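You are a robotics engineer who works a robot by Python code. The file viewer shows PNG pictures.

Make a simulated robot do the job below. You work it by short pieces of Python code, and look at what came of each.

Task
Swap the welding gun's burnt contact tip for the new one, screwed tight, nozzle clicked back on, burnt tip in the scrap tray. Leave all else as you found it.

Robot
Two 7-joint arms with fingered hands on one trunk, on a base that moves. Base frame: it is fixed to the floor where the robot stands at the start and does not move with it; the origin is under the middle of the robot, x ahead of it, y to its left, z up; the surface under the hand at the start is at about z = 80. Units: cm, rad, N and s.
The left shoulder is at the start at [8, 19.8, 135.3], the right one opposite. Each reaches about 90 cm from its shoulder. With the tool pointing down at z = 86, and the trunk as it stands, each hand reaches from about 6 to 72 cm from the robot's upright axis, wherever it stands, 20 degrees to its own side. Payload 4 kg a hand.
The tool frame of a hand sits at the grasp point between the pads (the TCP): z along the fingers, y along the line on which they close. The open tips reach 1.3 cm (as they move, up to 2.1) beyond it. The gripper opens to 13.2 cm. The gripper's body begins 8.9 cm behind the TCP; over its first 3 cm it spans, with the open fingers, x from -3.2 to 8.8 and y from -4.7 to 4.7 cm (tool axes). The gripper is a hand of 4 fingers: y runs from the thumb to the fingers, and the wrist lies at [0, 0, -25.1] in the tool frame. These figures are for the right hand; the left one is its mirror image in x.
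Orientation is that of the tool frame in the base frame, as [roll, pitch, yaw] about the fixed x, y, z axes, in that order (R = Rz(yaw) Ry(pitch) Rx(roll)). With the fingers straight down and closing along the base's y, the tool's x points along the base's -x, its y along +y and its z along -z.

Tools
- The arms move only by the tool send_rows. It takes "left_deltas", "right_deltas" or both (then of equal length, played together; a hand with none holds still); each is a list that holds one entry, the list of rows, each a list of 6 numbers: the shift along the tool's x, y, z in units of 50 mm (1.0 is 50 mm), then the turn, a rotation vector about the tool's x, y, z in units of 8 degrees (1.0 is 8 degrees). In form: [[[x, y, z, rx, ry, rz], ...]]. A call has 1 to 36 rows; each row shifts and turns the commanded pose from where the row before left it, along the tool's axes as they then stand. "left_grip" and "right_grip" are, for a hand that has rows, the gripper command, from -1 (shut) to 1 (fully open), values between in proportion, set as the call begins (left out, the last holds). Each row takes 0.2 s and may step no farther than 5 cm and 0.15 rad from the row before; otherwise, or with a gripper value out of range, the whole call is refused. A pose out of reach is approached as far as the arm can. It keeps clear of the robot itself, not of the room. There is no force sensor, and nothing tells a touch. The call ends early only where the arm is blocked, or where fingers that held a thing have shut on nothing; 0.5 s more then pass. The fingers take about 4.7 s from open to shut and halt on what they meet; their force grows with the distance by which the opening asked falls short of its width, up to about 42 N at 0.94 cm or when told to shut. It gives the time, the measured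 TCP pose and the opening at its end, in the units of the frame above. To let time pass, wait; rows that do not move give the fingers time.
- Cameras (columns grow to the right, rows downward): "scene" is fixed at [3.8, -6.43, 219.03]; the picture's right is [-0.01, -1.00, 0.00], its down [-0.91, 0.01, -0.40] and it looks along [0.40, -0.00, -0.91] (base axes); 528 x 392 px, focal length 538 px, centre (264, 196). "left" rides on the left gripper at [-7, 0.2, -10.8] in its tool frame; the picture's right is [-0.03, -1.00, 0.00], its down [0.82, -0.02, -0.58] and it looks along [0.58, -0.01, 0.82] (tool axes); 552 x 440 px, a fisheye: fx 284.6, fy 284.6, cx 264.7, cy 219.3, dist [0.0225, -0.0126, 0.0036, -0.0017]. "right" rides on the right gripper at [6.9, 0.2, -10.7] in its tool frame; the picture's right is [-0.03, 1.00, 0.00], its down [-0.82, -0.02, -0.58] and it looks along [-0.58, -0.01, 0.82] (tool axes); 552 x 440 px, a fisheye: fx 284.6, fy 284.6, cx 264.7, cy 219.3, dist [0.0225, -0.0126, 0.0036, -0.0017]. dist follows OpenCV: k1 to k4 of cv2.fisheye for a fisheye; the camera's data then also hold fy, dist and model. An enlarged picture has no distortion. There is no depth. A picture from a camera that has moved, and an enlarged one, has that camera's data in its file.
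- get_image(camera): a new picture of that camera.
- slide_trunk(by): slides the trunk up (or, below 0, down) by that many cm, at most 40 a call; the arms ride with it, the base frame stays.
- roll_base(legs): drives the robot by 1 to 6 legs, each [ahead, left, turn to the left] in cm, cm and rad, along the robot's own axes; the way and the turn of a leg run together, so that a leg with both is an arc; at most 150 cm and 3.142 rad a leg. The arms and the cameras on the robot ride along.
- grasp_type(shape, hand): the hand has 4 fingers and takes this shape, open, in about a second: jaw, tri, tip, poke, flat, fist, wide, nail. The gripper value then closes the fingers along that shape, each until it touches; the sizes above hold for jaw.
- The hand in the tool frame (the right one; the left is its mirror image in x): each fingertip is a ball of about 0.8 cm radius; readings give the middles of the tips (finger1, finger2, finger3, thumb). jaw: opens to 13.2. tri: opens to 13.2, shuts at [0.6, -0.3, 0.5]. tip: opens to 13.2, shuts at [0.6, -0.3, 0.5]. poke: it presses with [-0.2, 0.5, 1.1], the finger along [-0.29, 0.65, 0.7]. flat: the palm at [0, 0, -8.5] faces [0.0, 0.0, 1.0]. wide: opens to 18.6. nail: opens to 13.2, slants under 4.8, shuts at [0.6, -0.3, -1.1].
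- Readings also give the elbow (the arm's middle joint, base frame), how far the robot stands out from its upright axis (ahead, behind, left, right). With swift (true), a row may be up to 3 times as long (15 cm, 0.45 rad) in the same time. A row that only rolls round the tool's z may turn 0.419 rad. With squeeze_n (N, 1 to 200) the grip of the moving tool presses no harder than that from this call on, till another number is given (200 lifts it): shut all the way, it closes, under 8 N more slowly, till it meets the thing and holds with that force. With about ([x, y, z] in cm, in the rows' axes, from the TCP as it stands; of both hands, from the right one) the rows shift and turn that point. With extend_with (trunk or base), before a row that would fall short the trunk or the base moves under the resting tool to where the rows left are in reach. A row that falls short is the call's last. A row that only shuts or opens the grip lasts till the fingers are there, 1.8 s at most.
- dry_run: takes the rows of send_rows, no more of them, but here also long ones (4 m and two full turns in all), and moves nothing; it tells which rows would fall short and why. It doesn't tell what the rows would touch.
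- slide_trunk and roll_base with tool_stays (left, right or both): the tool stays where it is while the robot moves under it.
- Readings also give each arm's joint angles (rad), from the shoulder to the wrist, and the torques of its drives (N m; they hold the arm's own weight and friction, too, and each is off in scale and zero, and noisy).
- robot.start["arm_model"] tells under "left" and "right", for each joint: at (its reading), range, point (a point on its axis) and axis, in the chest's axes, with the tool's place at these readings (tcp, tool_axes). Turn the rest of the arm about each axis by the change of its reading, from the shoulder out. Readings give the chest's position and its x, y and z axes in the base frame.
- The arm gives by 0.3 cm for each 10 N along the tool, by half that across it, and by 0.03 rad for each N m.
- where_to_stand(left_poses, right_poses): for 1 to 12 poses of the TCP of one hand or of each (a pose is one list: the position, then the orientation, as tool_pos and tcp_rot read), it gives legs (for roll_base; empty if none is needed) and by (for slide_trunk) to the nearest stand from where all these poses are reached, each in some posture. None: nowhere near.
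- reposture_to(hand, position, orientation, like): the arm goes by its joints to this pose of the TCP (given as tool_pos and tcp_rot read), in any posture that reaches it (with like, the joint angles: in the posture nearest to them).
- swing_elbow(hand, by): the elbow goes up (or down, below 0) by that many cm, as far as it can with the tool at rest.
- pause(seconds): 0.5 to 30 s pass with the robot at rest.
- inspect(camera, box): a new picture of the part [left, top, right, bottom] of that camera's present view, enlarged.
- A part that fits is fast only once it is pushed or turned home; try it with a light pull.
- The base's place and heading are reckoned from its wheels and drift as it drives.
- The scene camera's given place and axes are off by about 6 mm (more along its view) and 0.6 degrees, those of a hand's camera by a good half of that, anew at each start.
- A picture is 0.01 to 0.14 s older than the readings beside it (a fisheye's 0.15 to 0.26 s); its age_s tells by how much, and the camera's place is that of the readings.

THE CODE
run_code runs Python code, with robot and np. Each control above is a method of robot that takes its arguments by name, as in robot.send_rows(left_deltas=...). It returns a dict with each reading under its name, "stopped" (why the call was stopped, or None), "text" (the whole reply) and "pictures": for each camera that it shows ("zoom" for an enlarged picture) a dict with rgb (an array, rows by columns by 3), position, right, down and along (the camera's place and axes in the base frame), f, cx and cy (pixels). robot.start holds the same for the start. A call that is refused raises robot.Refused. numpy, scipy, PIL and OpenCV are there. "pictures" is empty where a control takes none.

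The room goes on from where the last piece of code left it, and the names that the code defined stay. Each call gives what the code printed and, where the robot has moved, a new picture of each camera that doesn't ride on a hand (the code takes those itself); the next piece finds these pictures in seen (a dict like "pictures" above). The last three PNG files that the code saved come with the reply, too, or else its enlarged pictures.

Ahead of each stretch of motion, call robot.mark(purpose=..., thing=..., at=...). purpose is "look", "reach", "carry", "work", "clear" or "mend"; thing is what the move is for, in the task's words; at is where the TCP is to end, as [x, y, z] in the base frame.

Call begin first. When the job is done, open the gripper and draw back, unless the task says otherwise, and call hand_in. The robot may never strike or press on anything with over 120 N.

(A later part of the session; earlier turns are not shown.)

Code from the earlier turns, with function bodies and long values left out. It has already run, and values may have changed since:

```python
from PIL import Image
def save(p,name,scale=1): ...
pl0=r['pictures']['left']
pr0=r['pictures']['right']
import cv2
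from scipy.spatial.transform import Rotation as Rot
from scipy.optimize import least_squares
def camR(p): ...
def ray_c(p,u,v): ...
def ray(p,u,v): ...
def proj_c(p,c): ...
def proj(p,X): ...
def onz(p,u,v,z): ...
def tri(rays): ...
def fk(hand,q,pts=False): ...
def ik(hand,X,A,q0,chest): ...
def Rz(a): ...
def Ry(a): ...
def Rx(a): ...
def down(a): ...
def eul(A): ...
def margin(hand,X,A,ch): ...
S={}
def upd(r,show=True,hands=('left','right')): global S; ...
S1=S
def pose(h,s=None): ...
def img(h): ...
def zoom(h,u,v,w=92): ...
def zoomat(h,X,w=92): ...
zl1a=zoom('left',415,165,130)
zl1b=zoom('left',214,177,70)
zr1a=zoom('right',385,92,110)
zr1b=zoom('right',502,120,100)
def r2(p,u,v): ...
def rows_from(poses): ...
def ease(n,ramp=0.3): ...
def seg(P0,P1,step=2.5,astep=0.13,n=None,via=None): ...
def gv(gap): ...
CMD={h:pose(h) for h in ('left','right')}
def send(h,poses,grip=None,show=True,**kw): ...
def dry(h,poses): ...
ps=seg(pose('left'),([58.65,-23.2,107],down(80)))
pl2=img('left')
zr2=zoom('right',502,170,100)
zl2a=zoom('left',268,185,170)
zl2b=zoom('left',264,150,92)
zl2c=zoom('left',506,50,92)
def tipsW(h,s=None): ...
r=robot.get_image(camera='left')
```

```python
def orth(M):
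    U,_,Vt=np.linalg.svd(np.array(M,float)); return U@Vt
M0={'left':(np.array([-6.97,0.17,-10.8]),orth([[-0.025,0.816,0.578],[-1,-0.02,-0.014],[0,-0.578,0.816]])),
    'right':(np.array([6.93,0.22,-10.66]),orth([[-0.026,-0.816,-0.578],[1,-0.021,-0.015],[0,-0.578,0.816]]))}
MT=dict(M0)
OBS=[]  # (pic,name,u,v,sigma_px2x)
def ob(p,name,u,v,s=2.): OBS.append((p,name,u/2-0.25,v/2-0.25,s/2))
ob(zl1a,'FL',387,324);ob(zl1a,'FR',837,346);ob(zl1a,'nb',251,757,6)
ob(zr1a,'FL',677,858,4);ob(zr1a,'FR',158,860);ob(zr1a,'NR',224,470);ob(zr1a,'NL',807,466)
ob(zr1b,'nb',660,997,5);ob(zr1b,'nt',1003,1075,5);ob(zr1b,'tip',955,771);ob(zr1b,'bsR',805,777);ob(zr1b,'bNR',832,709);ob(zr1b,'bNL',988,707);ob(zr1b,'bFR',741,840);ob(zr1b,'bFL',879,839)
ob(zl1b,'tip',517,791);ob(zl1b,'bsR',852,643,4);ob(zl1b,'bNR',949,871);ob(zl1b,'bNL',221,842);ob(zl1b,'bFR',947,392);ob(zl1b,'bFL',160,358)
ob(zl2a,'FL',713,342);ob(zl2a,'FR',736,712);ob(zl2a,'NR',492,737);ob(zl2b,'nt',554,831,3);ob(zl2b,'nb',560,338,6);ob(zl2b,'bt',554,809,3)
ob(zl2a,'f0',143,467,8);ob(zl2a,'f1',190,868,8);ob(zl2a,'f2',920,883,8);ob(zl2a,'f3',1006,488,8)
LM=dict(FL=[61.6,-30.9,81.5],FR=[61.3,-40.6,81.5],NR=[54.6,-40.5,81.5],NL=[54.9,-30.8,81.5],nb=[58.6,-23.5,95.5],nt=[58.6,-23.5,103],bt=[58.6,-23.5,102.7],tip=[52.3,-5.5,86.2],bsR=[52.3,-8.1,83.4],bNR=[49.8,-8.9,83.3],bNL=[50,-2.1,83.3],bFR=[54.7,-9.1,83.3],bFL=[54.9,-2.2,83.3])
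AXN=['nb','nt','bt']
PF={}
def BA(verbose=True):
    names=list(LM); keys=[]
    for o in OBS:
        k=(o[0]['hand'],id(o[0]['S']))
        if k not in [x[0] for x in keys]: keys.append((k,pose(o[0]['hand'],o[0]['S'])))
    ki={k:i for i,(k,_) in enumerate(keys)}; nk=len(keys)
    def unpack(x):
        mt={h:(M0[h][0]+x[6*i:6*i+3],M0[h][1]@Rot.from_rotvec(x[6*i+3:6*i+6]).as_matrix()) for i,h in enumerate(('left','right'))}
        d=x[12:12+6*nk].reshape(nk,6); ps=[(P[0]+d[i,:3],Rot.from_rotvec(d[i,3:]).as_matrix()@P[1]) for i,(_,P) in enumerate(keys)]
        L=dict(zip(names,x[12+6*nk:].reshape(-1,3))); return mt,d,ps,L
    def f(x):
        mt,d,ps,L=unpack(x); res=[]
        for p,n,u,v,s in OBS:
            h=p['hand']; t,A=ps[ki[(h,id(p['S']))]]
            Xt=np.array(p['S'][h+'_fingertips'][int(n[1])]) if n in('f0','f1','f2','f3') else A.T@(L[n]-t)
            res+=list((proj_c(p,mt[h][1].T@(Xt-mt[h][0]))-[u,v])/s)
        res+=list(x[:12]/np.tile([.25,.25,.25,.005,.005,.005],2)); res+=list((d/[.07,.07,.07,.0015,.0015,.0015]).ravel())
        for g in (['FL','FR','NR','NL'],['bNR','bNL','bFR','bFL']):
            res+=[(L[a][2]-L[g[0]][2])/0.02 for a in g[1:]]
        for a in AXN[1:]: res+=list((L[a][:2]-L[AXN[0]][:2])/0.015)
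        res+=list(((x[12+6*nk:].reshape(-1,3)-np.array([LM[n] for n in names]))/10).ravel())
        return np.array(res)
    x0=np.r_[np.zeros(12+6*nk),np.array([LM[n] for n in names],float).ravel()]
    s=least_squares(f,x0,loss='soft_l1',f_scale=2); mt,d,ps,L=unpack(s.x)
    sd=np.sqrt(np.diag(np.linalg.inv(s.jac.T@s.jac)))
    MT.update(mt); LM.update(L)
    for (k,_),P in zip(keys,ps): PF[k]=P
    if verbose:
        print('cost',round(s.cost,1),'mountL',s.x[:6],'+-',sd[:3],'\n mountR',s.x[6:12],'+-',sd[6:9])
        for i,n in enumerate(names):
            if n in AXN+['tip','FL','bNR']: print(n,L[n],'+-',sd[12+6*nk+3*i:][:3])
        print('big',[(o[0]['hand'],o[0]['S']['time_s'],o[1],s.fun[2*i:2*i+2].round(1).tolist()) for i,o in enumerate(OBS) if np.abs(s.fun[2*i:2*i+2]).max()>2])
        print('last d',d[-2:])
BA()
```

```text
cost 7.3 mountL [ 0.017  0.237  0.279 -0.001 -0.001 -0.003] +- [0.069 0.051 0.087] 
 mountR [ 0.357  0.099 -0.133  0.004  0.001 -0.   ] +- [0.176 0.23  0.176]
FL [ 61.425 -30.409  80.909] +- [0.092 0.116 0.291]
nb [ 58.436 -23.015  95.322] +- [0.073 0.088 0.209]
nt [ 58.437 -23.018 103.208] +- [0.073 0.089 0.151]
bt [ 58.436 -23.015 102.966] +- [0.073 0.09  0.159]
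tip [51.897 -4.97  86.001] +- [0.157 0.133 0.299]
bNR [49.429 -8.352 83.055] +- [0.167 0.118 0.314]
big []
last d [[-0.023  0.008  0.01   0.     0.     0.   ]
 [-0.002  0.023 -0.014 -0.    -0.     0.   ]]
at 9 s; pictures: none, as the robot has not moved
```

```python
PIN={'left':np.array([-1.78,0,0.5]),'right':np.array([1.79,0,0.5])}
def at(h,X,A): return (np.array(X,float)-A@PIN[h],A)
AX=LM['nt'][:2].copy()
G=at('left',[*AX,99.7],down(80))
robot.mark(purpose='reach',thing='nozzle',at=list(G[0]))
ps=seg(pose('left'),G,step=1.5,via=[G[0]+[0,0,5]])
dry('left',ps+[(G[0]+[0,0,9],G[1])])
r=send('left',ps)
def fkw(h,s=None):
    s=s or S; x,a=fk(h,s[h+'_joint angles']); C=orth(np.array(S1['chest axes']).T); return C@x+np.array([24.02,-12.53,s['chest position'][2]]),C@a
print('fk',fkw('left')[0],'prev',fkw('left',pl2['S'])[0])
def cam(p):
    h=p['hand']; t,A=PF.get((h,id(p['S'])),pose(h,p['S'])); q=dict(p); Rm=A@MT[h][1]; q['position']=t+A@MT[h][0]; q['right'],q['down'],q['along']=Rm.T; return q
def projT(p,Xt): h=p['hand']; return proj_c(p,(np.asarray(Xt,float)-MT[h][0])@MT[h][1])
def show(p,name,marks=(),gam=0.7,scale=2):
    a=(255*(np.asarray(p['rgb'])/255.)**gam).astype(np.uint8); a=cv2.resize(a,None,fx=scale,fy=scale,interpolation=cv2.INTER_CUBIC)
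    for m in marks:
        m=np.atleast_2d(m)
        for u,v in m: cv2.circle(a,(int(round((u+.5)*scale-.5)),int(round((v+.5)*scale-.5))),2 if len(m)<8 else 1,(255,255,0),-1)
    if name: Image.fromarray(a).save(name)
    return a
def circ(c,r,n=48): t=np.linspace(0,2*np.pi,n,endpoint=False); return np.array(c)+r*np.c_[np.cos(t),np.sin(t),0*t]
zl3=zoom('left',268,200,190)
show(zl3,'a.png',[projT(zl3,circ(PIN['left']+[0,0,-3.5],0.97)),projT(zl3,circ(PIN['left']+[0,0,4.35],1.16)),projT(zl3,S['left_fingertips'])])
```

```text
every row is in reach
left fingertips at the last pose, as now bent (base frame): [[55.5, -22.5, 108.8], [54.9, -26.1, 108.8], [60.8, -27.1, 108.8], [61.5, -23.6, 108.8]]
left [58.09, -24.89, 100.15] [3.138, -0.002, -1.748] gap 4.57 tri
  tips [[-1.77, 3.03, 0.57], [1.76, 2.97, 0.46], [1.81, -2.93, 0.51], [-1.76, -3.11, 0.53]]
  q [-0.878, -0.225, 1.094, 1.059, 2.161, 2.499, -0.276] tau [0.61, 9.26, 11.48, 5.45, 0.14, -0.29, 0.23] elbow [39.04, -1.57, 118.18]
t 10.8 base [23.89, -12.79, -0.006] chest [24.02, -12.69, 142.54]
  err [-0.038 -0.119 -0.05 ] [-0.001  0.004 -0.003]
fk [ 58.081 -24.665 100.259] prev [ 58.573 -23.048 107.084]
at 11 s; pictures: scene, a.png
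```

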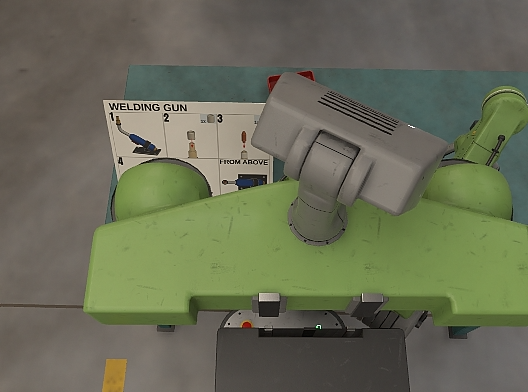

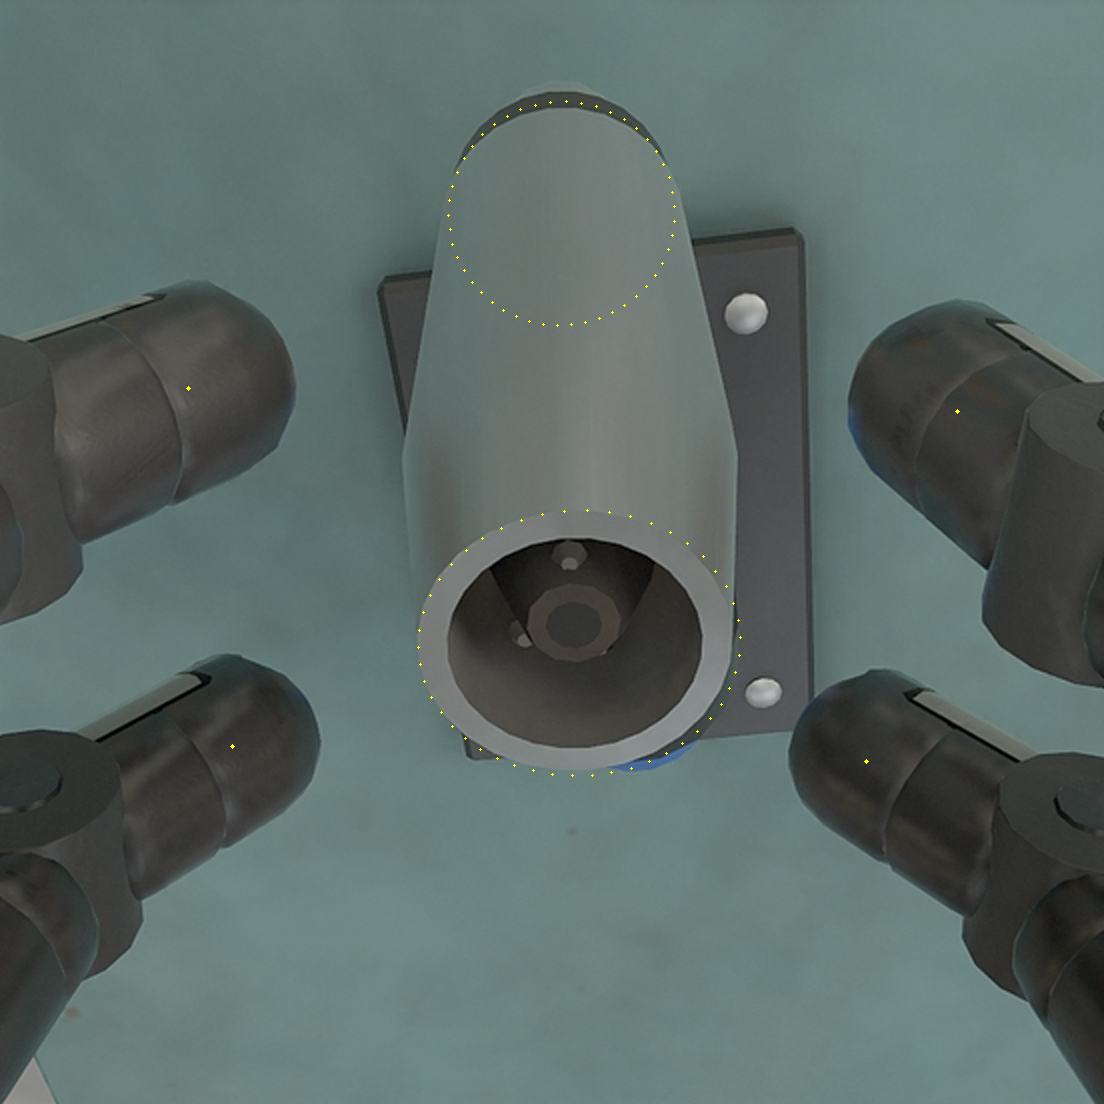

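```python
ob(zl3,'FL',745,313);ob(zl3,'FR',763,692);ob(zl3,'bt',574,624,2);ob(zl3,'nt',575,651,3);ob(zl3,'nb',563,220,5)
def hold(h,n=1): return [CMD[h]]*(n+1)
robot.mark(purpose='reach',thing='nozzle',at=list(G[0]))
r=send('left',hold('left'),grip=-1,squeeze_n=35)
print(fkw('left')[0])
zl4=zoom('left',268,200,190)
show(zl4,'a.png',[projT(zl4,circ(PIN['left']+[0,0,-3.5],0.97)),projT(zl4,circ(PIN['left']+[0,0,4.35],1.16)),projT(zl4,S['left_fingertips'])])
```

```text
left [58.13, -24.9, 100.1] [3.138, -0.003, -1.746] gap 1.3 tri
  tips [[-1.8, 1.73, 0.44], [1.75, 0.41, 0.33], [1.74, -0.35, 0.48], [-1.98, -1.71, 0.45]]
  q [-0.878, -0.225, 1.093, 1.063, 2.162, 2.498, -0.272] tau [0.46, 9.27, 11.81, 5.85, 0.17, -0.17, 0.16] elbow [39.24, -1.36, 118.11]
t 14.1 base [23.89, -12.79, -0.006] chest [24.07, -12.73, 142.54]
  err [ 0.002 -0.129 -0.1  ] [-0.002  0.004 -0.001]
[ 58.113 -24.713 100.333]
at 14 s; pictures: scene, a.png
```

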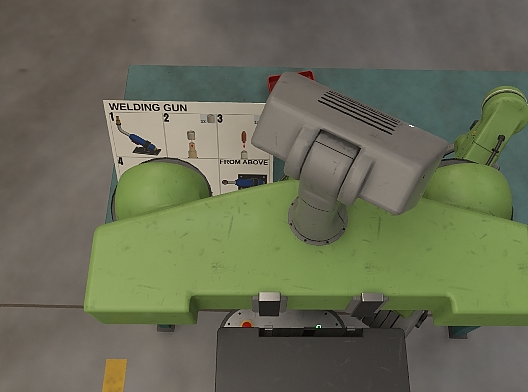

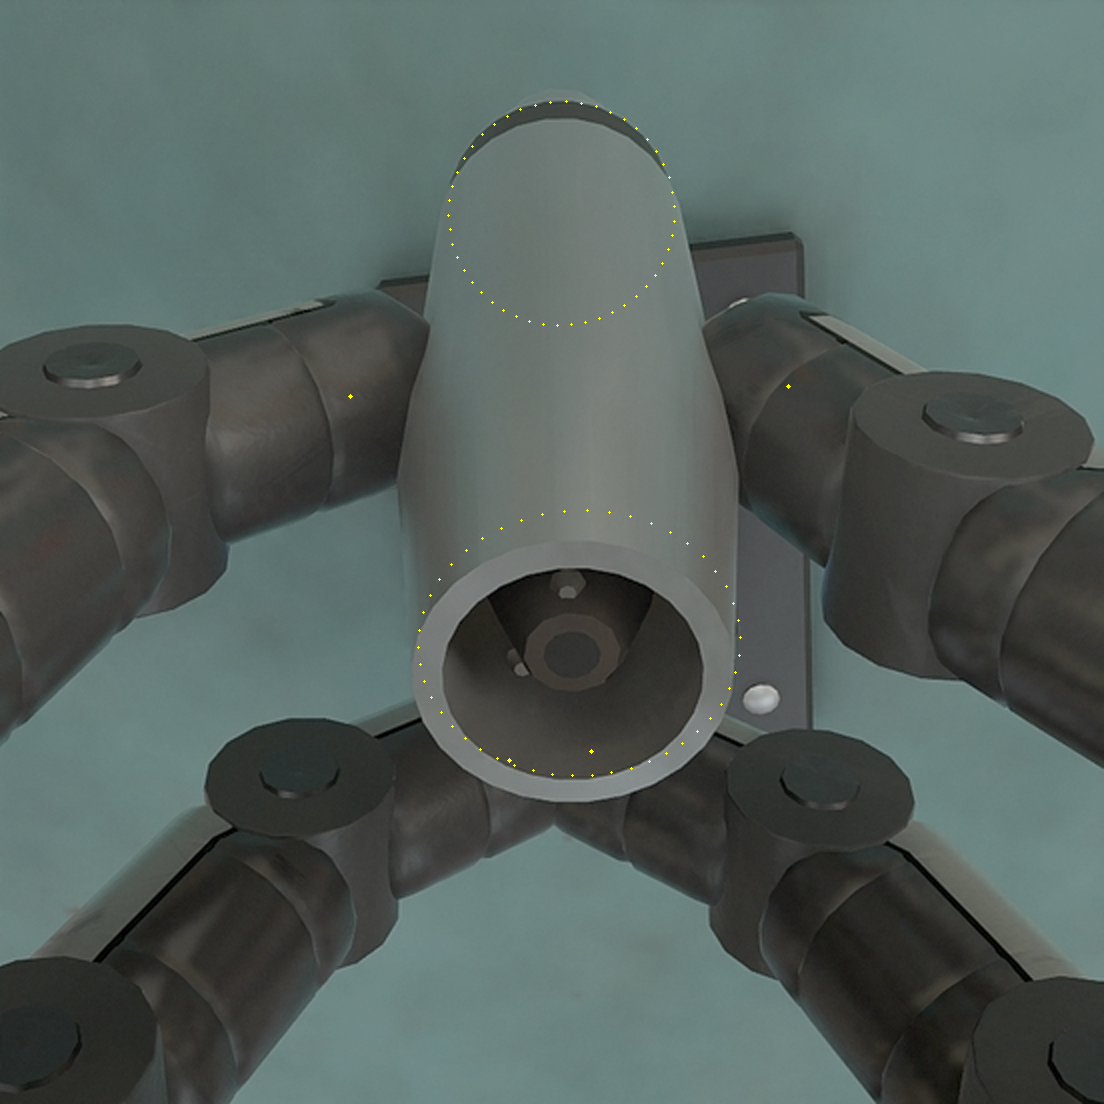

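```python
S_grip=S
def up(h,dz,n=None,step=1.0,dxy=(0,0)):
    p,A=CMD[h]; return seg((p,A),(p+[dxy[0],dxy[1],dz],A),step=step,n=n)
robot.mark(purpose='work',thing='nozzle',at=list(G[0]+[0,0,1.8]))
r=send('left',up('left',1.8,n=8))
print(fkw('left')[0])
zl5=zoom('left',268,200,190)
show(zl5,'a.png',[projT(zl5,circ(PIN['left']+[0,0,-3.5],0.97)),projT(zl5,circ(PIN['left']+[0,0,4.35],1.16)),projT(zl5,S['left_fingertips'])])
zr5=zoom('right',506,140,92); show(zr5,'b.png')
```

```text
left [58.2, -24.84, 102.17] [3.14, -0.003, -1.748] gap 1.31 tri
  tips [[-1.8, 1.73, 0.44], [1.75, 0.41, 0.33], [1.74, -0.35, 0.48], [-1.9, -1.48, 0.36]]
  q [-0.88, -0.241, 1.168, 1.035, 2.112, 2.564, -0.325] tau [0.07, 9.61, 11.97, 5.58, 0.01, -0.17, 0.16] elbow [39.45, -1.61, 119.05]
t 15.7 base [23.89, -12.79, -0.006] chest [24.07, -12.72, 142.55]
  err [ 0.072 -0.069  0.17 ] [-0.003  0.002 -0.003]
[ 57.989 -24.761 102.233]
at 16 s; pictures: scene, a.png, b.png
```

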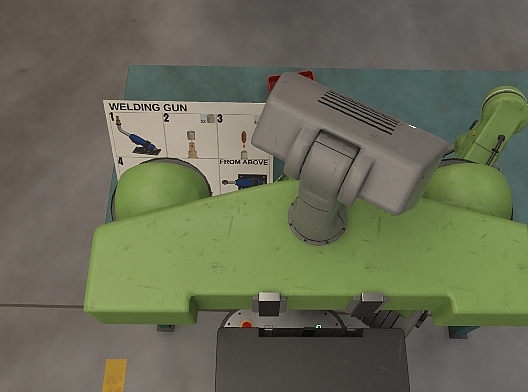

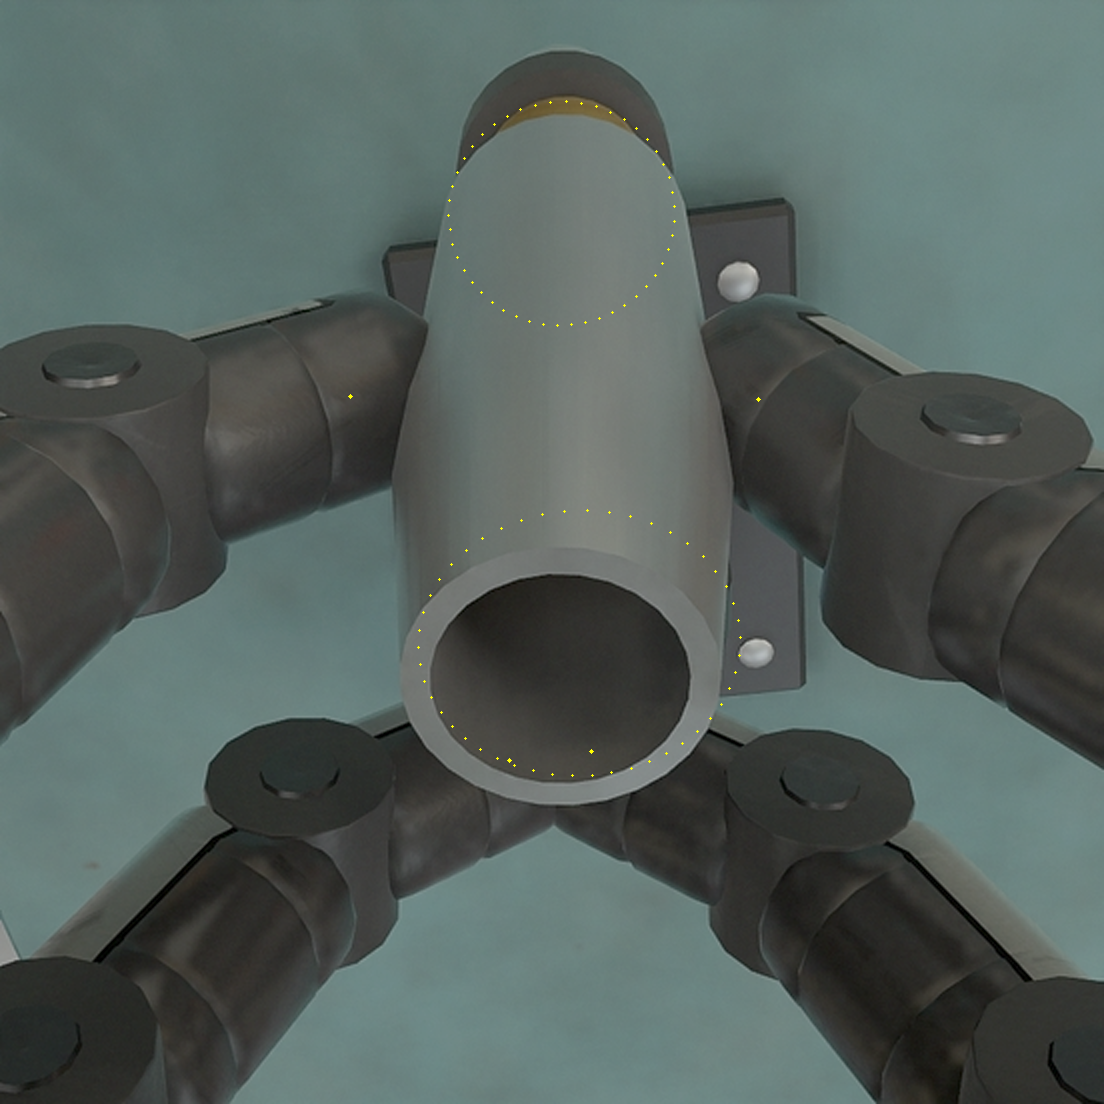

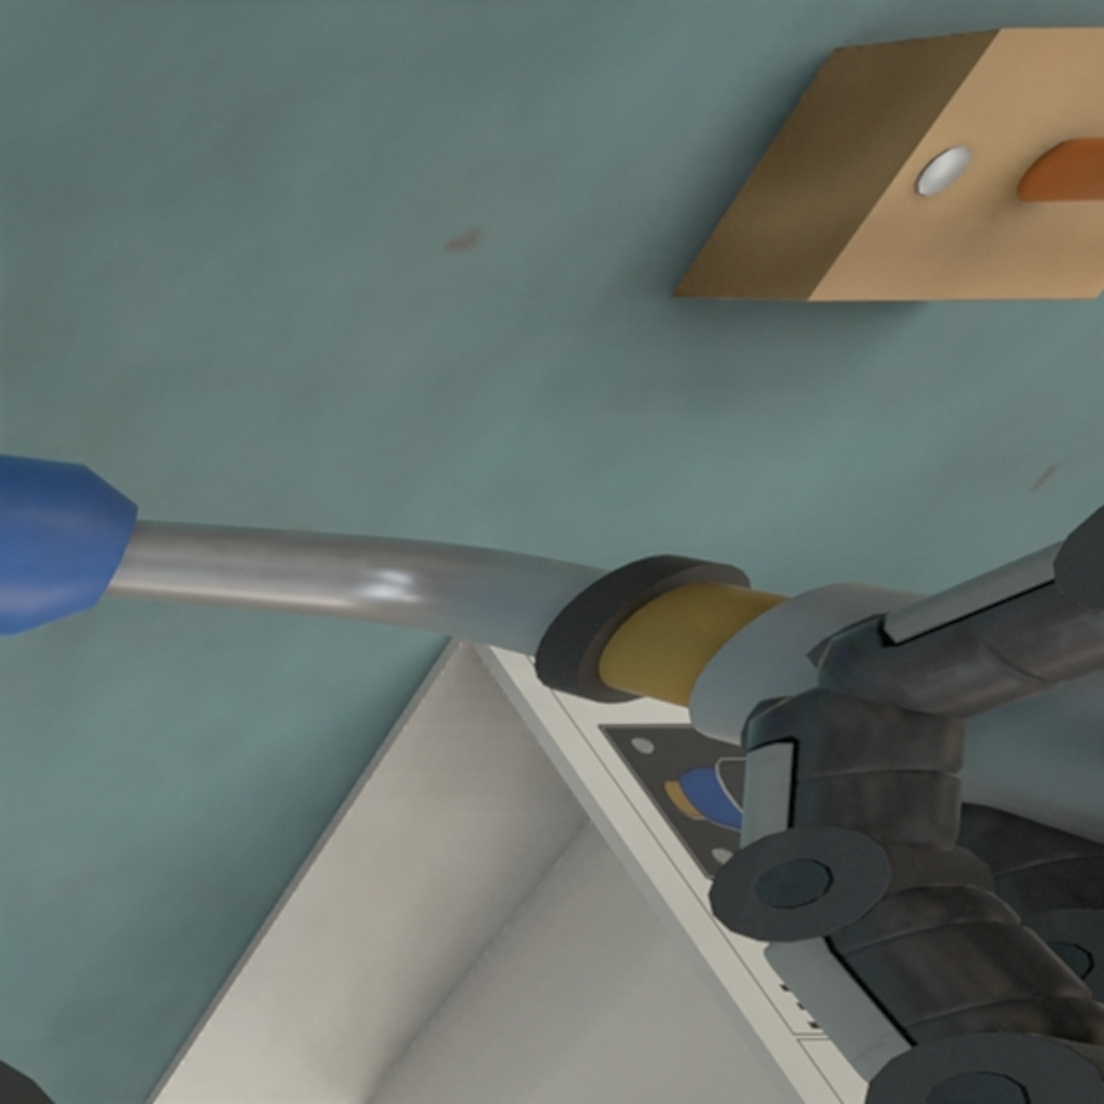

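```python
robot.mark(purpose='carry',thing='nozzle',at=list(G[0]+[0,0,8.8]))
r=send('left',up('left',7.0,step=0.9))
S_above=S; print(fkw('left')[0])
zl6=zoom('left',268,170,190)
show(zl6,'a.png',[projT(zl6,circ(PIN['left']+[0,0,-3.5],0.97)),projT(zl6,circ(PIN['left']+[0,0,4.35],1.16)),projT(zl6,S['left_fingertips'])])
zr6=zoom('right',502,130,100); show(zr6,'b.png')
```

```text
left [58.11, -24.77, 109.21] [3.138, -0.003, -1.748] gap 1.31 tri
  tips [[-1.8, 1.73, 0.44], [1.75, 0.41, 0.33], [1.74, -0.35, 0.48], [-1.89, -1.57, 0.37]]
  q [-0.88, -0.295, 1.489, 0.831, 1.974, 2.726, -0.461] tau [0.68, 9.94, 12.57, 5.29, -0.05, -0.18, 0.17] elbow [39.52, -2.13, 124.32]
t 18.6 base [23.89, -12.79, -0.006] chest [24.06, -12.63, 143.08]
  err [-0.018  0.001  0.21 ] [-0.002  0.004 -0.003]
[ 57.932 -24.653 109.218]
at 19 s; pictures: scene, a.png, b.png
```

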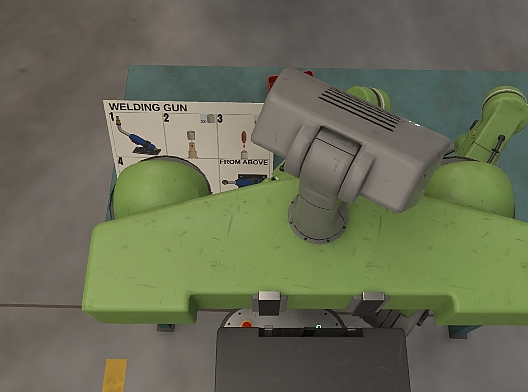

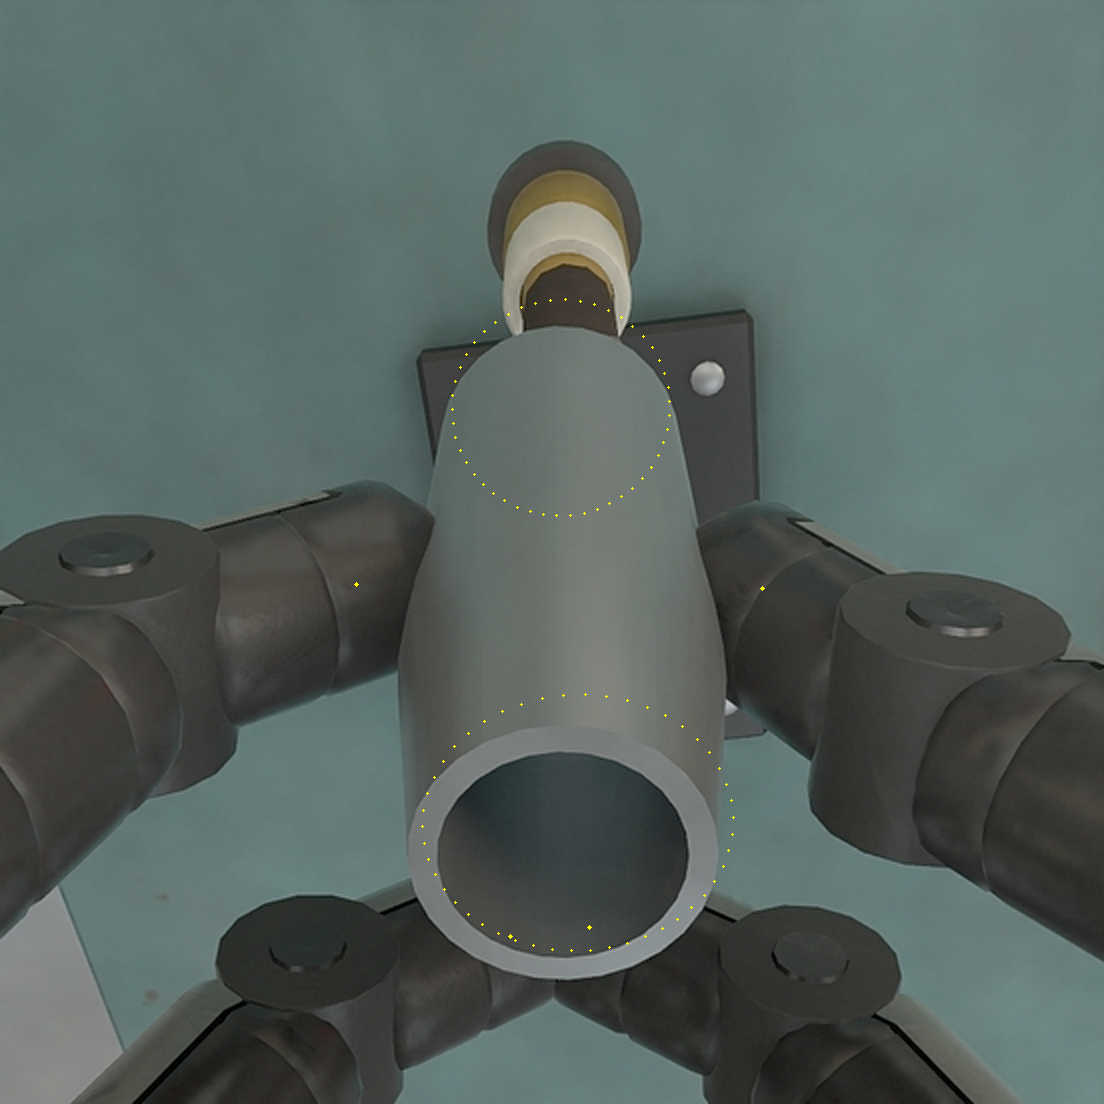

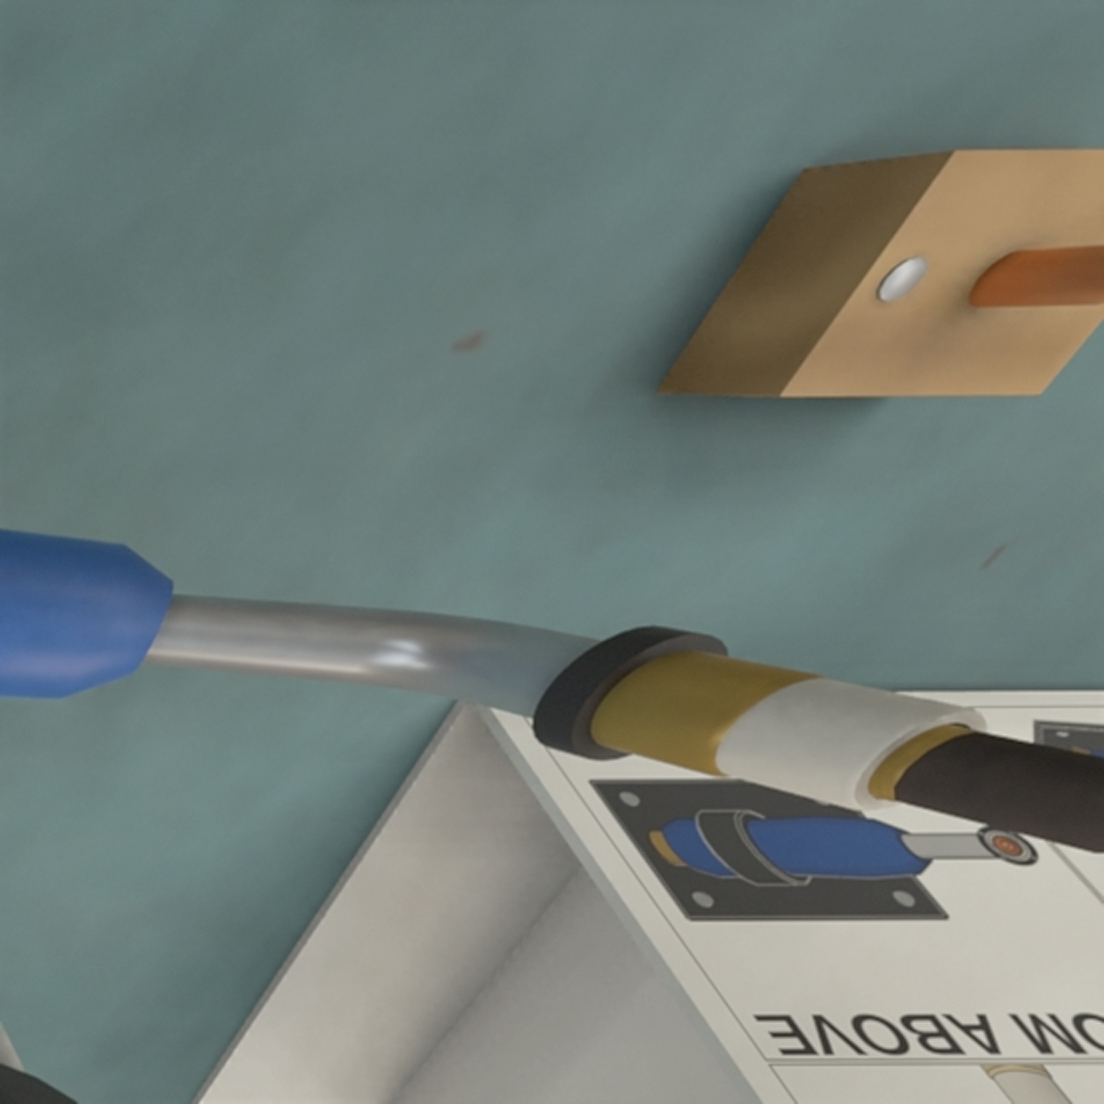

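```python
ob(zl6,'FL',707,378)
pl6=img('left')
marks=[]
for psi in (30,35,40,45):
    t,A=np.array([57,9.5,97.]),down(psi)
    uv=projT(pl6,(np.array([[*AX,95.4],[*AX,103],[*AX,108],LM['tip']])-t)@A); print(psi,uv.ravel()*2); marks.append(uv)
show(pl6,'a.png',marks)
ch=np.array([24.02,-12.6,143.])
for yaw in (-100,):
    P=at('right',[*AX,101],down(yaw)); print(ik('right',P[0],P[1],np.array(S['right_joint angles'][:6]+[2.5]),ch))
print(ik('left',np.array([57,9.5,97.]),down(35),np.array(S['left_joint angles']),ch))
```

```text
30 [1027.156  639.33  1081.914  746.231 1113.113  822.624  720.569  495.542]
35 [ 990.536  668.09  1039.87   775.315 1068.045  851.361  698.272  507.353]
40 [ 952.745  694.023  996.879  801.41  1022.123  877.075  675.332  517.544]
45 [913.972 717.221 953.12  824.653 975.534 899.923 651.853 526.113]
(array([-0.278, -0.788,  1.194,  1.593,  2.023,  2.667,  2.474]), np.float64(2.7158070426614027e-05))
(array([ 0.09 , -1.059,  1.414,  1.393,  2.378,  2.177, -1.812]), np.float64(6.001368811728584e-05))
at 19 s; pictures: a.png
```

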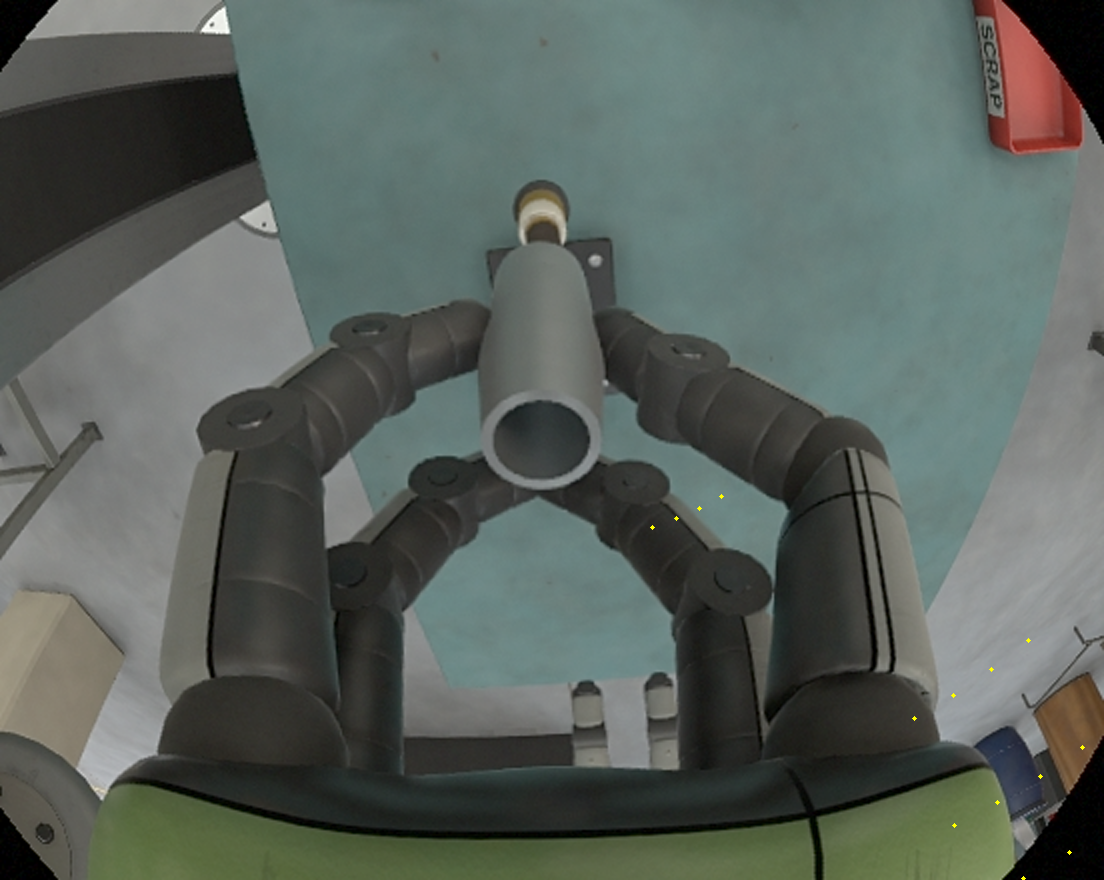

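```python
def send2(pl,pr,show=True,**kw):
    r=upd(robot.send_rows(left_deltas=[rows_from(pl)],right_deltas=[rows_from(pr)],**kw),show)
    for h,ps in (('left',pl),('right',pr)):
        CMD[h]=ps[-1]; p,A=pose(h)
        if show: print(h,'err',p-ps[-1][0],Rot.from_matrix(A@ps[-1][1].T).as_rotvec(),'fk',fkw(h)[0])
    return r
CMD_above=CMD['left']
CMD['right']=(np.mean([s['right_tool_pos'] for s in (S1,pl2['S'],zl3['S'],zl4['S'],zl5['S'],zl6['S'])],0),pose('right')[1]); print(CMD['right'][0])
PR=at('right',[*AX,106],down(-117))
robot.mark(purpose='reach',thing='burnt contact tip',at=list(PR[0]))
upd(robot.grasp_type(shape='tip',hand='right'),False)
pl=seg(CMD['left'],([59,10,98.5],down(30)),n=22,via=[[58.5,-5,110]])
pr=seg(CMD['right'],PR,n=22,via=[[59,-35,107]])
print(robot.dry_run(left_deltas=[rows_from(pl)],right_deltas=[rows_from(pr)])['text'])
```

```text
[ 59.613 -51.652 106.132]
right hand would fall short: row 6, 7, 8, 9, 10, 11, 12, 13, 14, 15, 16, 17, 18, 19, 20, 21 (row 6: the arm would meet the robot's body; short by 0.5 cm and 0.035 rad; no clear posture reaches the last pose from here; it does with the base 0.0 cm ahead and 10.0 to the left; it does with the tool turned by [0.471, -0.244, 0.0] rad about the base axes; with extend_with the robot looks for a place from which the rows are in reach)
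left fingertips at the last pose, as now bent (base frame): [[59.6, 12.3, 98.1], [57.2, 9.4, 98.1], [57.6, 8.7, 98.1], [61.3, 9.4, 98.1]]
right fingertips at the last pose, as now bent (base frame): [[65.0, -26.3, 106.0], [63.4, -29.5, 106.0], [50.2, -22.7, 106.0], [51.8, -19.5, 106.0]]
at 19 s; pictures: scene
```

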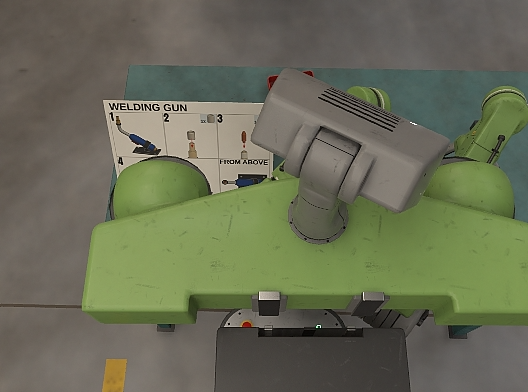

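```python
robot.mark(purpose='carry',thing='nozzle',at=[59,10,98.5])
pl=seg(CMD['left'],([59,10,98.5],down(30)),n=18,via=[[58.5,-5,110]])
r=send('left',pl)
dry('right',pr)
def virt(p,X,fov_cm=8,N=800,upv=(0,0,1)):
    c=cam(p); d=np.array(X,float)-c['position']; L=np.linalg.norm(d); d/=L
    rt=np.cross(d,upv); rt/=np.linalg.norm(rt); dn=np.cross(d,rt); f=N*L/fov_cm
    uu,vv=np.meshgrid(np.arange(N),np.arange(N)); dirs=d+((uu-N/2)/f)[...,None]*rt+((vv-N/2)/f)[...,None]*dn
    m=proj_c(p,dirs@camR(c)).astype(np.float32)
    return dict(rgb=cv2.remap(np.asarray(p['rgb']).astype(np.uint8),m[...,0],m[...,1],cv2.INTER_CUBIC),position=c['position'],right=rt,down=dn,along=d,f=f,cx=N/2,cy=N/2)
def look(h,X,fov_cm=8,N=800,k=1.0,upv=(0,0,1)):
    p=dict(pl0); p['hand']=h; p['S']=S; c=cam(p); u,v=proj(c,X); w=max(12,k*fov_cm/np.linalg.norm(np.array(X)-c['position'])*284.6)
    z=zoom(h,u,v,w); q=virt(z,X,fov_cm,N,upv); q['src']=z; return q
v7=look('left',[*AX,99.5],10); print(v7['src']['f']); show(v7,'a.png',scale=1)
pl7=img('left'); show(pl7,'b.png')
```

```text
left [58.92, 9.86, 98.45] [-3.136, -0.006, -2.613] gap 1.3 tri
  tips [[-1.8, 1.73, 0.44], [1.75, 0.41, 0.33], [1.74, -0.35, 0.48], [-1.86, -1.62, 0.38]]
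  q [0.108, -0.997, 1.452, 1.356, 2.318, 2.283, -1.972] tau [1.21, 2.37, 10.25, 6.01, 0.03, -0.3, 0.16] elbow [28.62, 7.09, 119.84]
t 23.6 base [23.89, -12.79, -0.006] chest [24.05, -12.41, 142.52]
  err [-0.08 -0.14 -0.05] [-0.008  0.002  0.005]
right hand would fall short: row 6, 7, 8, 9, 10, 11, 12, 13, 14, 15, 16, 17, 18, 19, 20, 21 (row 6: the arm would meet the robot's body; short by 0.8 cm and 0.07 rad; another posture of the arm reaches the last pose; with extend_with the robot looks for a place from which the rows are in reach)
right fingertips at the last pose, as now bent (base frame): [[65.0, -26.3, 106.0], [63.4, -29.5, 106.0], [50.2, -22.7, 106.0], [51.8, -19.5, 106.0]]
316.0
at 24 s; pictures: scene, a.png, b.png
```

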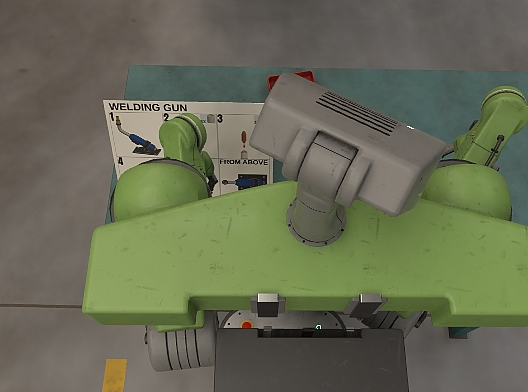

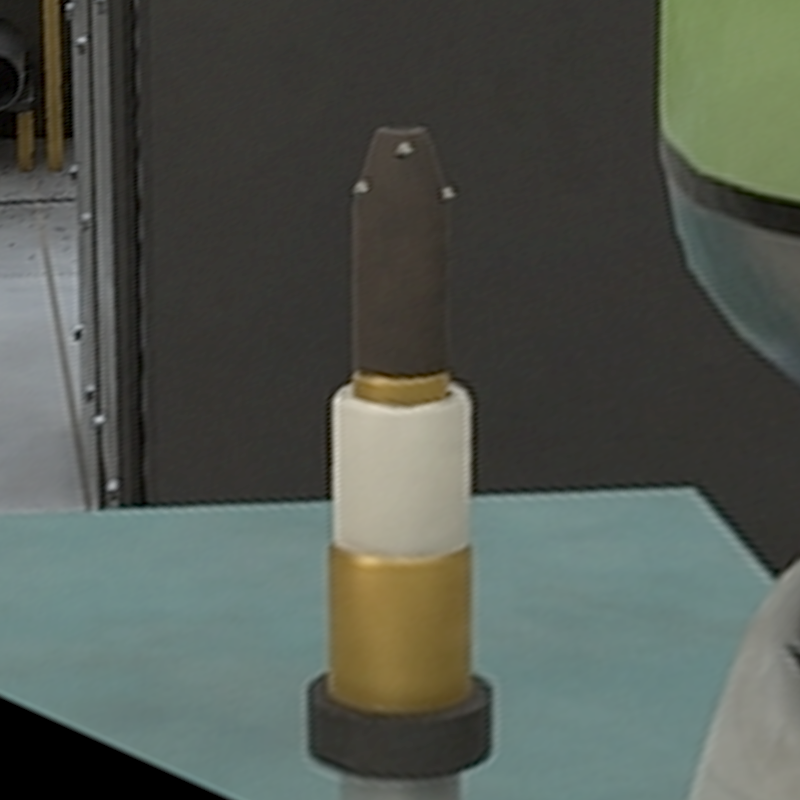

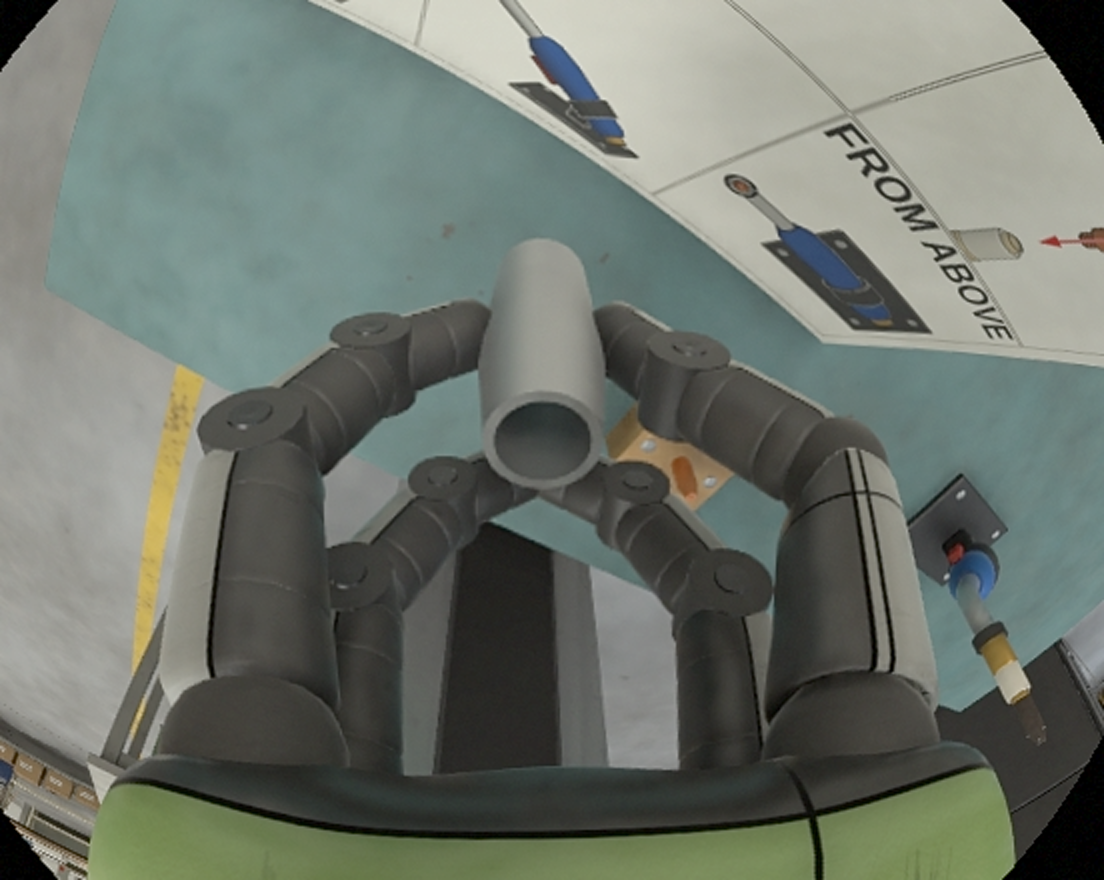

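```python
def turn(h,X,a0,a1,dz=0,n=None,step=12):
    if n is None: n=int(max(3,np.ceil(abs(a1-a0)/step/0.85)))
    return [at(h,np.array(X)+[0,0,dz*s],down(a0+(a1-a0)*s)) for s in ease(n,0.15)]
def dr(h,*parts):
    ps=list(parts[0])
    for p in parts[1:]: ps+=p[1:]
    try: return robot.dry_run(**{h+'_deltas':[rows_from(ps)]})['text'].split('\n')[0]
    except robot.Refused as e: return 'REF '+str(e)
C=CMD['right']
for yaw in (0,-20,-45,30,45,60,90):
    print(yaw,dr('right',seg(C,at('right',[*AX,106],down(yaw)),n=10)))
for z in (106,104,101.2):
    print('z',z,dr('right',seg(C,at('right',[*AX,z],down(90)),n=5),[at('right',[*AX,z],down(a)) for a in np.arange(90,-135,-10)]))
    print('z+',z,dr('right',seg(C,at('right',[*AX,z],down(90)),n=5),[at('right',[*AX,z],down(a)) for a in np.arange(90,250,10)]))
```

```text
0 right hand would fall short: row 3, 4, 5, 6, 7, 8, 9, 10 (row 3: the arm would meet the robot's body; short by 1.5 cm and 0.0 rad; another posture of the arm reaches the last pose; with extend_with the robot looks for a place from which the rows are in reach)
-20 right hand would fall short: row 3, 4, 5, 6, 7, 8, 9, 10 (row 3: the arm would meet the robot's body; short by 1.1 cm and 0.017 rad; another posture of the arm reaches the last pose; with extend_with the robot looks for a place from which the rows are in reach)
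-45 right hand would fall short: row 3, 4, 5, 6, 7, 8, 9, 10 (row 3: the arm would meet the robot's body; short by 1.2 cm and 0.035 rad; another posture of the arm reaches the last pose; with extend_with the robot looks for a place from which the rows are in reach)
30 right hand would fall short: row 3, 4, 5, 6, 7, 8, 9, 10 (row 3: the arm would meet the robot's body; short by 2.1 cm and 0.035 rad; another posture of the arm reaches the last pose; with extend_with the robot looks for a place from which the rows are in reach)
45 right hand would fall short: row 3, 4, 5, 6, 8 (row 3: the arm would meet the robot's body; short by 2.0 cm and 0.052 rad; another posture of the arm reaches the last pose; with extend_with the robot looks for a place from which the rows are in reach)
60 right hand would fall short: row 3, 4, 5, 6 (row 3: the arm would meet the robot's body; short by 1.9 cm and 0.07 rad; another posture of the arm reaches the last pose; with extend_with the robot looks for a place from which the rows are in reach)
90 right hand would fall short: row 3, 4, 5, 6, 7, 8, 9, 10 (row 3: the arm would meet the robot's body; short by 2.5 cm and 0.122 rad; another posture of the arm reaches the last pose; with extend_with the robot looks for a place from which the rows are in reach)
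z 106 right hand would fall short: row 2, 3, 4, 5, 6, 7, 8, 9, 10, 11, 12, 13, 14, 15, 16, 17, 18, 19, 20, 21, 22, 23, 24, 25, 26, 27 (row 2: the arm would meet the robot's body; short by 7.1 cm and 0.367 rad; another posture of the arm reaches the last pose; with extend_with the robot looks for a place from which the rows are in reach)
z+ 106 right hand would fall short: row 2, 3, 4, 5, 6, 7, 8, 9, 10, 11, 12, 13, 14, 15, 16, 17, 18, 19, 20 (row 2: the arm would meet the robot's body; short by 7.1 cm and 0.367 rad; another posture of the arm reaches the last pose; with extend_with the robot looks for a place from which the rows are in reach)
z 104 right hand would fall short: row 2, 3, 4, 5, 6, 7, 8, 9, 10, 11, 12, 13, 14, 15, 16, 17, 18, 19, 20, 21, 22, 23, 24, 25, 26, 27 (row 2: the arm would meet the robot's body; short by 7.4 cm and 0.367 rad; another posture of the arm reaches the last pose; with extend_with the robot looks for a place from which the rows are in reach)
z+ 104 right hand would fall short: row 2, 3, 4, 5, 6, 7, 8, 9, 10, 11, 12, 13, 14, 15, 16, 17, 18, 19, 20 (row 2: the arm would meet the robot's body; short by 7.4 cm and 0.367 rad; another posture of the arm reaches the last pose; with extend_with the robot looks for a place from which the rows are in reach)
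z 101.2 right hand would fall short: row 2, 3, 4, 5, 6, 7, 8, 9, 10, 11, 12, 13, 14, 15, 16, 17, 18, 19, 20, 21, 22, 23, 24, 25, 26, 27 (row 2: the arm would meet the robot's body; short by 7.1 cm and 0.349 rad; another posture of the arm reaches the last pose; with extend_with the robot looks for a place from which the rows are in reach)
z+ 101.2 right hand would fall short: row 2, 3, 4, 5, 6, 7, 8, 9, 10, 11, 12, 13, 14, 15, 16, 17, 18, 19, 20 (row 2: the arm would meet the robot's body; short by 7.1 cm and 0.349 rad; another posture of the arm reaches the last pose; with extend_with the robot looks for a place from which the rows are in reach)
at 24 s; pictures: scene
```

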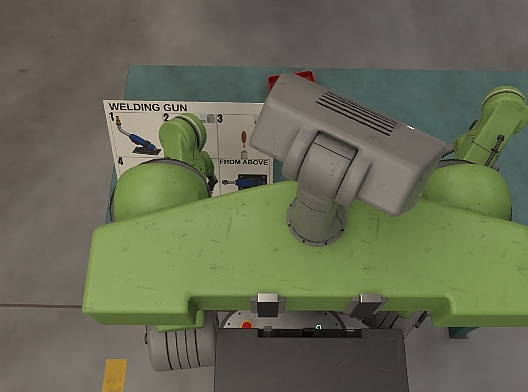

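```python
for via in ([[66,-35,107]],[[70,-35,107]],[[68,-42,107],[68,-24,107]],[[72,-42,107],[70,-22,107]]):
    ps=seg(C,PR,n=22,via=via); print(via,dr('right',ps))
    print('   ',dr('right',seg(C,PR,n=14,via=via),[PR,at('right',[*AX,101.2],down(-117))],[at('right',[*AX,101.2],down(a)) for a in np.arange(-117,230,20)]))
```

```text
[[66, -35, 107]] right hand would fall short: row 9, 10, 11, 12, 13, 14, 15, 16, 17, 18, 19, 20, 21 (row 9: the arm would meet the robot's body; short by 0.9 cm and 0.07 rad; another posture of the arm reaches the last pose; with extend_with the robot looks for a place from which the rows are in reach)
    right hand would fall short: row 6, 7, 8, 9, 10, 11, 12, 13, 14, 15, 16, 17, 18, 19, 20, 21, 22, 23, 24, 25, 26, 27, 28, 29, 30, 31, 32 (row 6: the arm would meet the robot's body; short by 1.8 cm and 0.122 rad; another posture of the arm reaches the last pose; with extend_with the robot looks for a place from which the rows are in reach)
[[70, -35, 107]] every row is in reach
    every row is in reach
[[68, -42, 107], [68, -24, 107]] every row is in reach
    every row is in reach
[[72, -42, 107], [70, -22, 107]] every row is in reach
    every row is in reach
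at 24 s; pictures: scene
```

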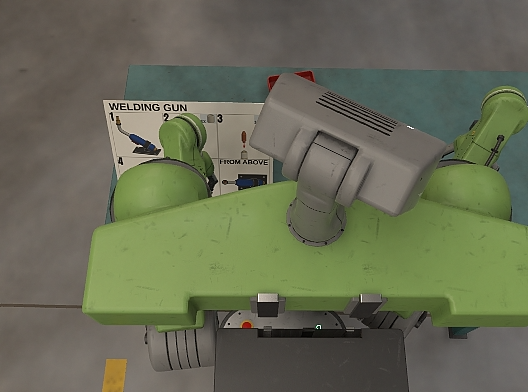

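```python
v7b=look('left',LM['tip']-[0,0,2],9); show(v7b,'c.png',scale=1)
robot.mark(purpose='reach',thing='burnt contact tip',at=list(PR[0]))
ps=seg(C,PR,n=22,via=[[68,-42,107],[68,-24,107]])
r=send('right',ps,grip=gv(3.2)); print(fkw('right')[0])
zr8=zoom('right',268,180,170); c=cam(zr8)
show(zr8,'a.png',[projT(zr8,S['right_fingertips']),proj(c,[LM[k] for k in('bt','nb','FL','FR','NR','NL')])])
zr8b=zoom('right',264,140,92); show(zr8b,'b.png')
```

```text
right [57.65, -24.52, 106.44] [3.135, 0.002, 1.101] gap 3.23 tip
  tips [[1.81, 2.36, 0.43], [-1.72, 2.44, 0.5], [-1.78, -2.31, 0.52], [1.82, -2.44, 0.49]]
  q [-0.305, -0.937, 1.492, 1.51, 1.836, 2.862, 2.608] tau [-1.4, 3.57, 10.45, 4.2, 0.0, -0.1, 0.08] elbow [30.26, -32.62, 120.57]
t 28.3 base [23.89, -12.79, -0.006] chest [23.98, -12.57, 142.67]
  err [ 0.026  0.093 -0.06 ] [-0.005 -0.005  0.001]
[ 57.663 -24.456 106.548]
at 28 s; pictures: scene, c.png, a.png, b.png
```

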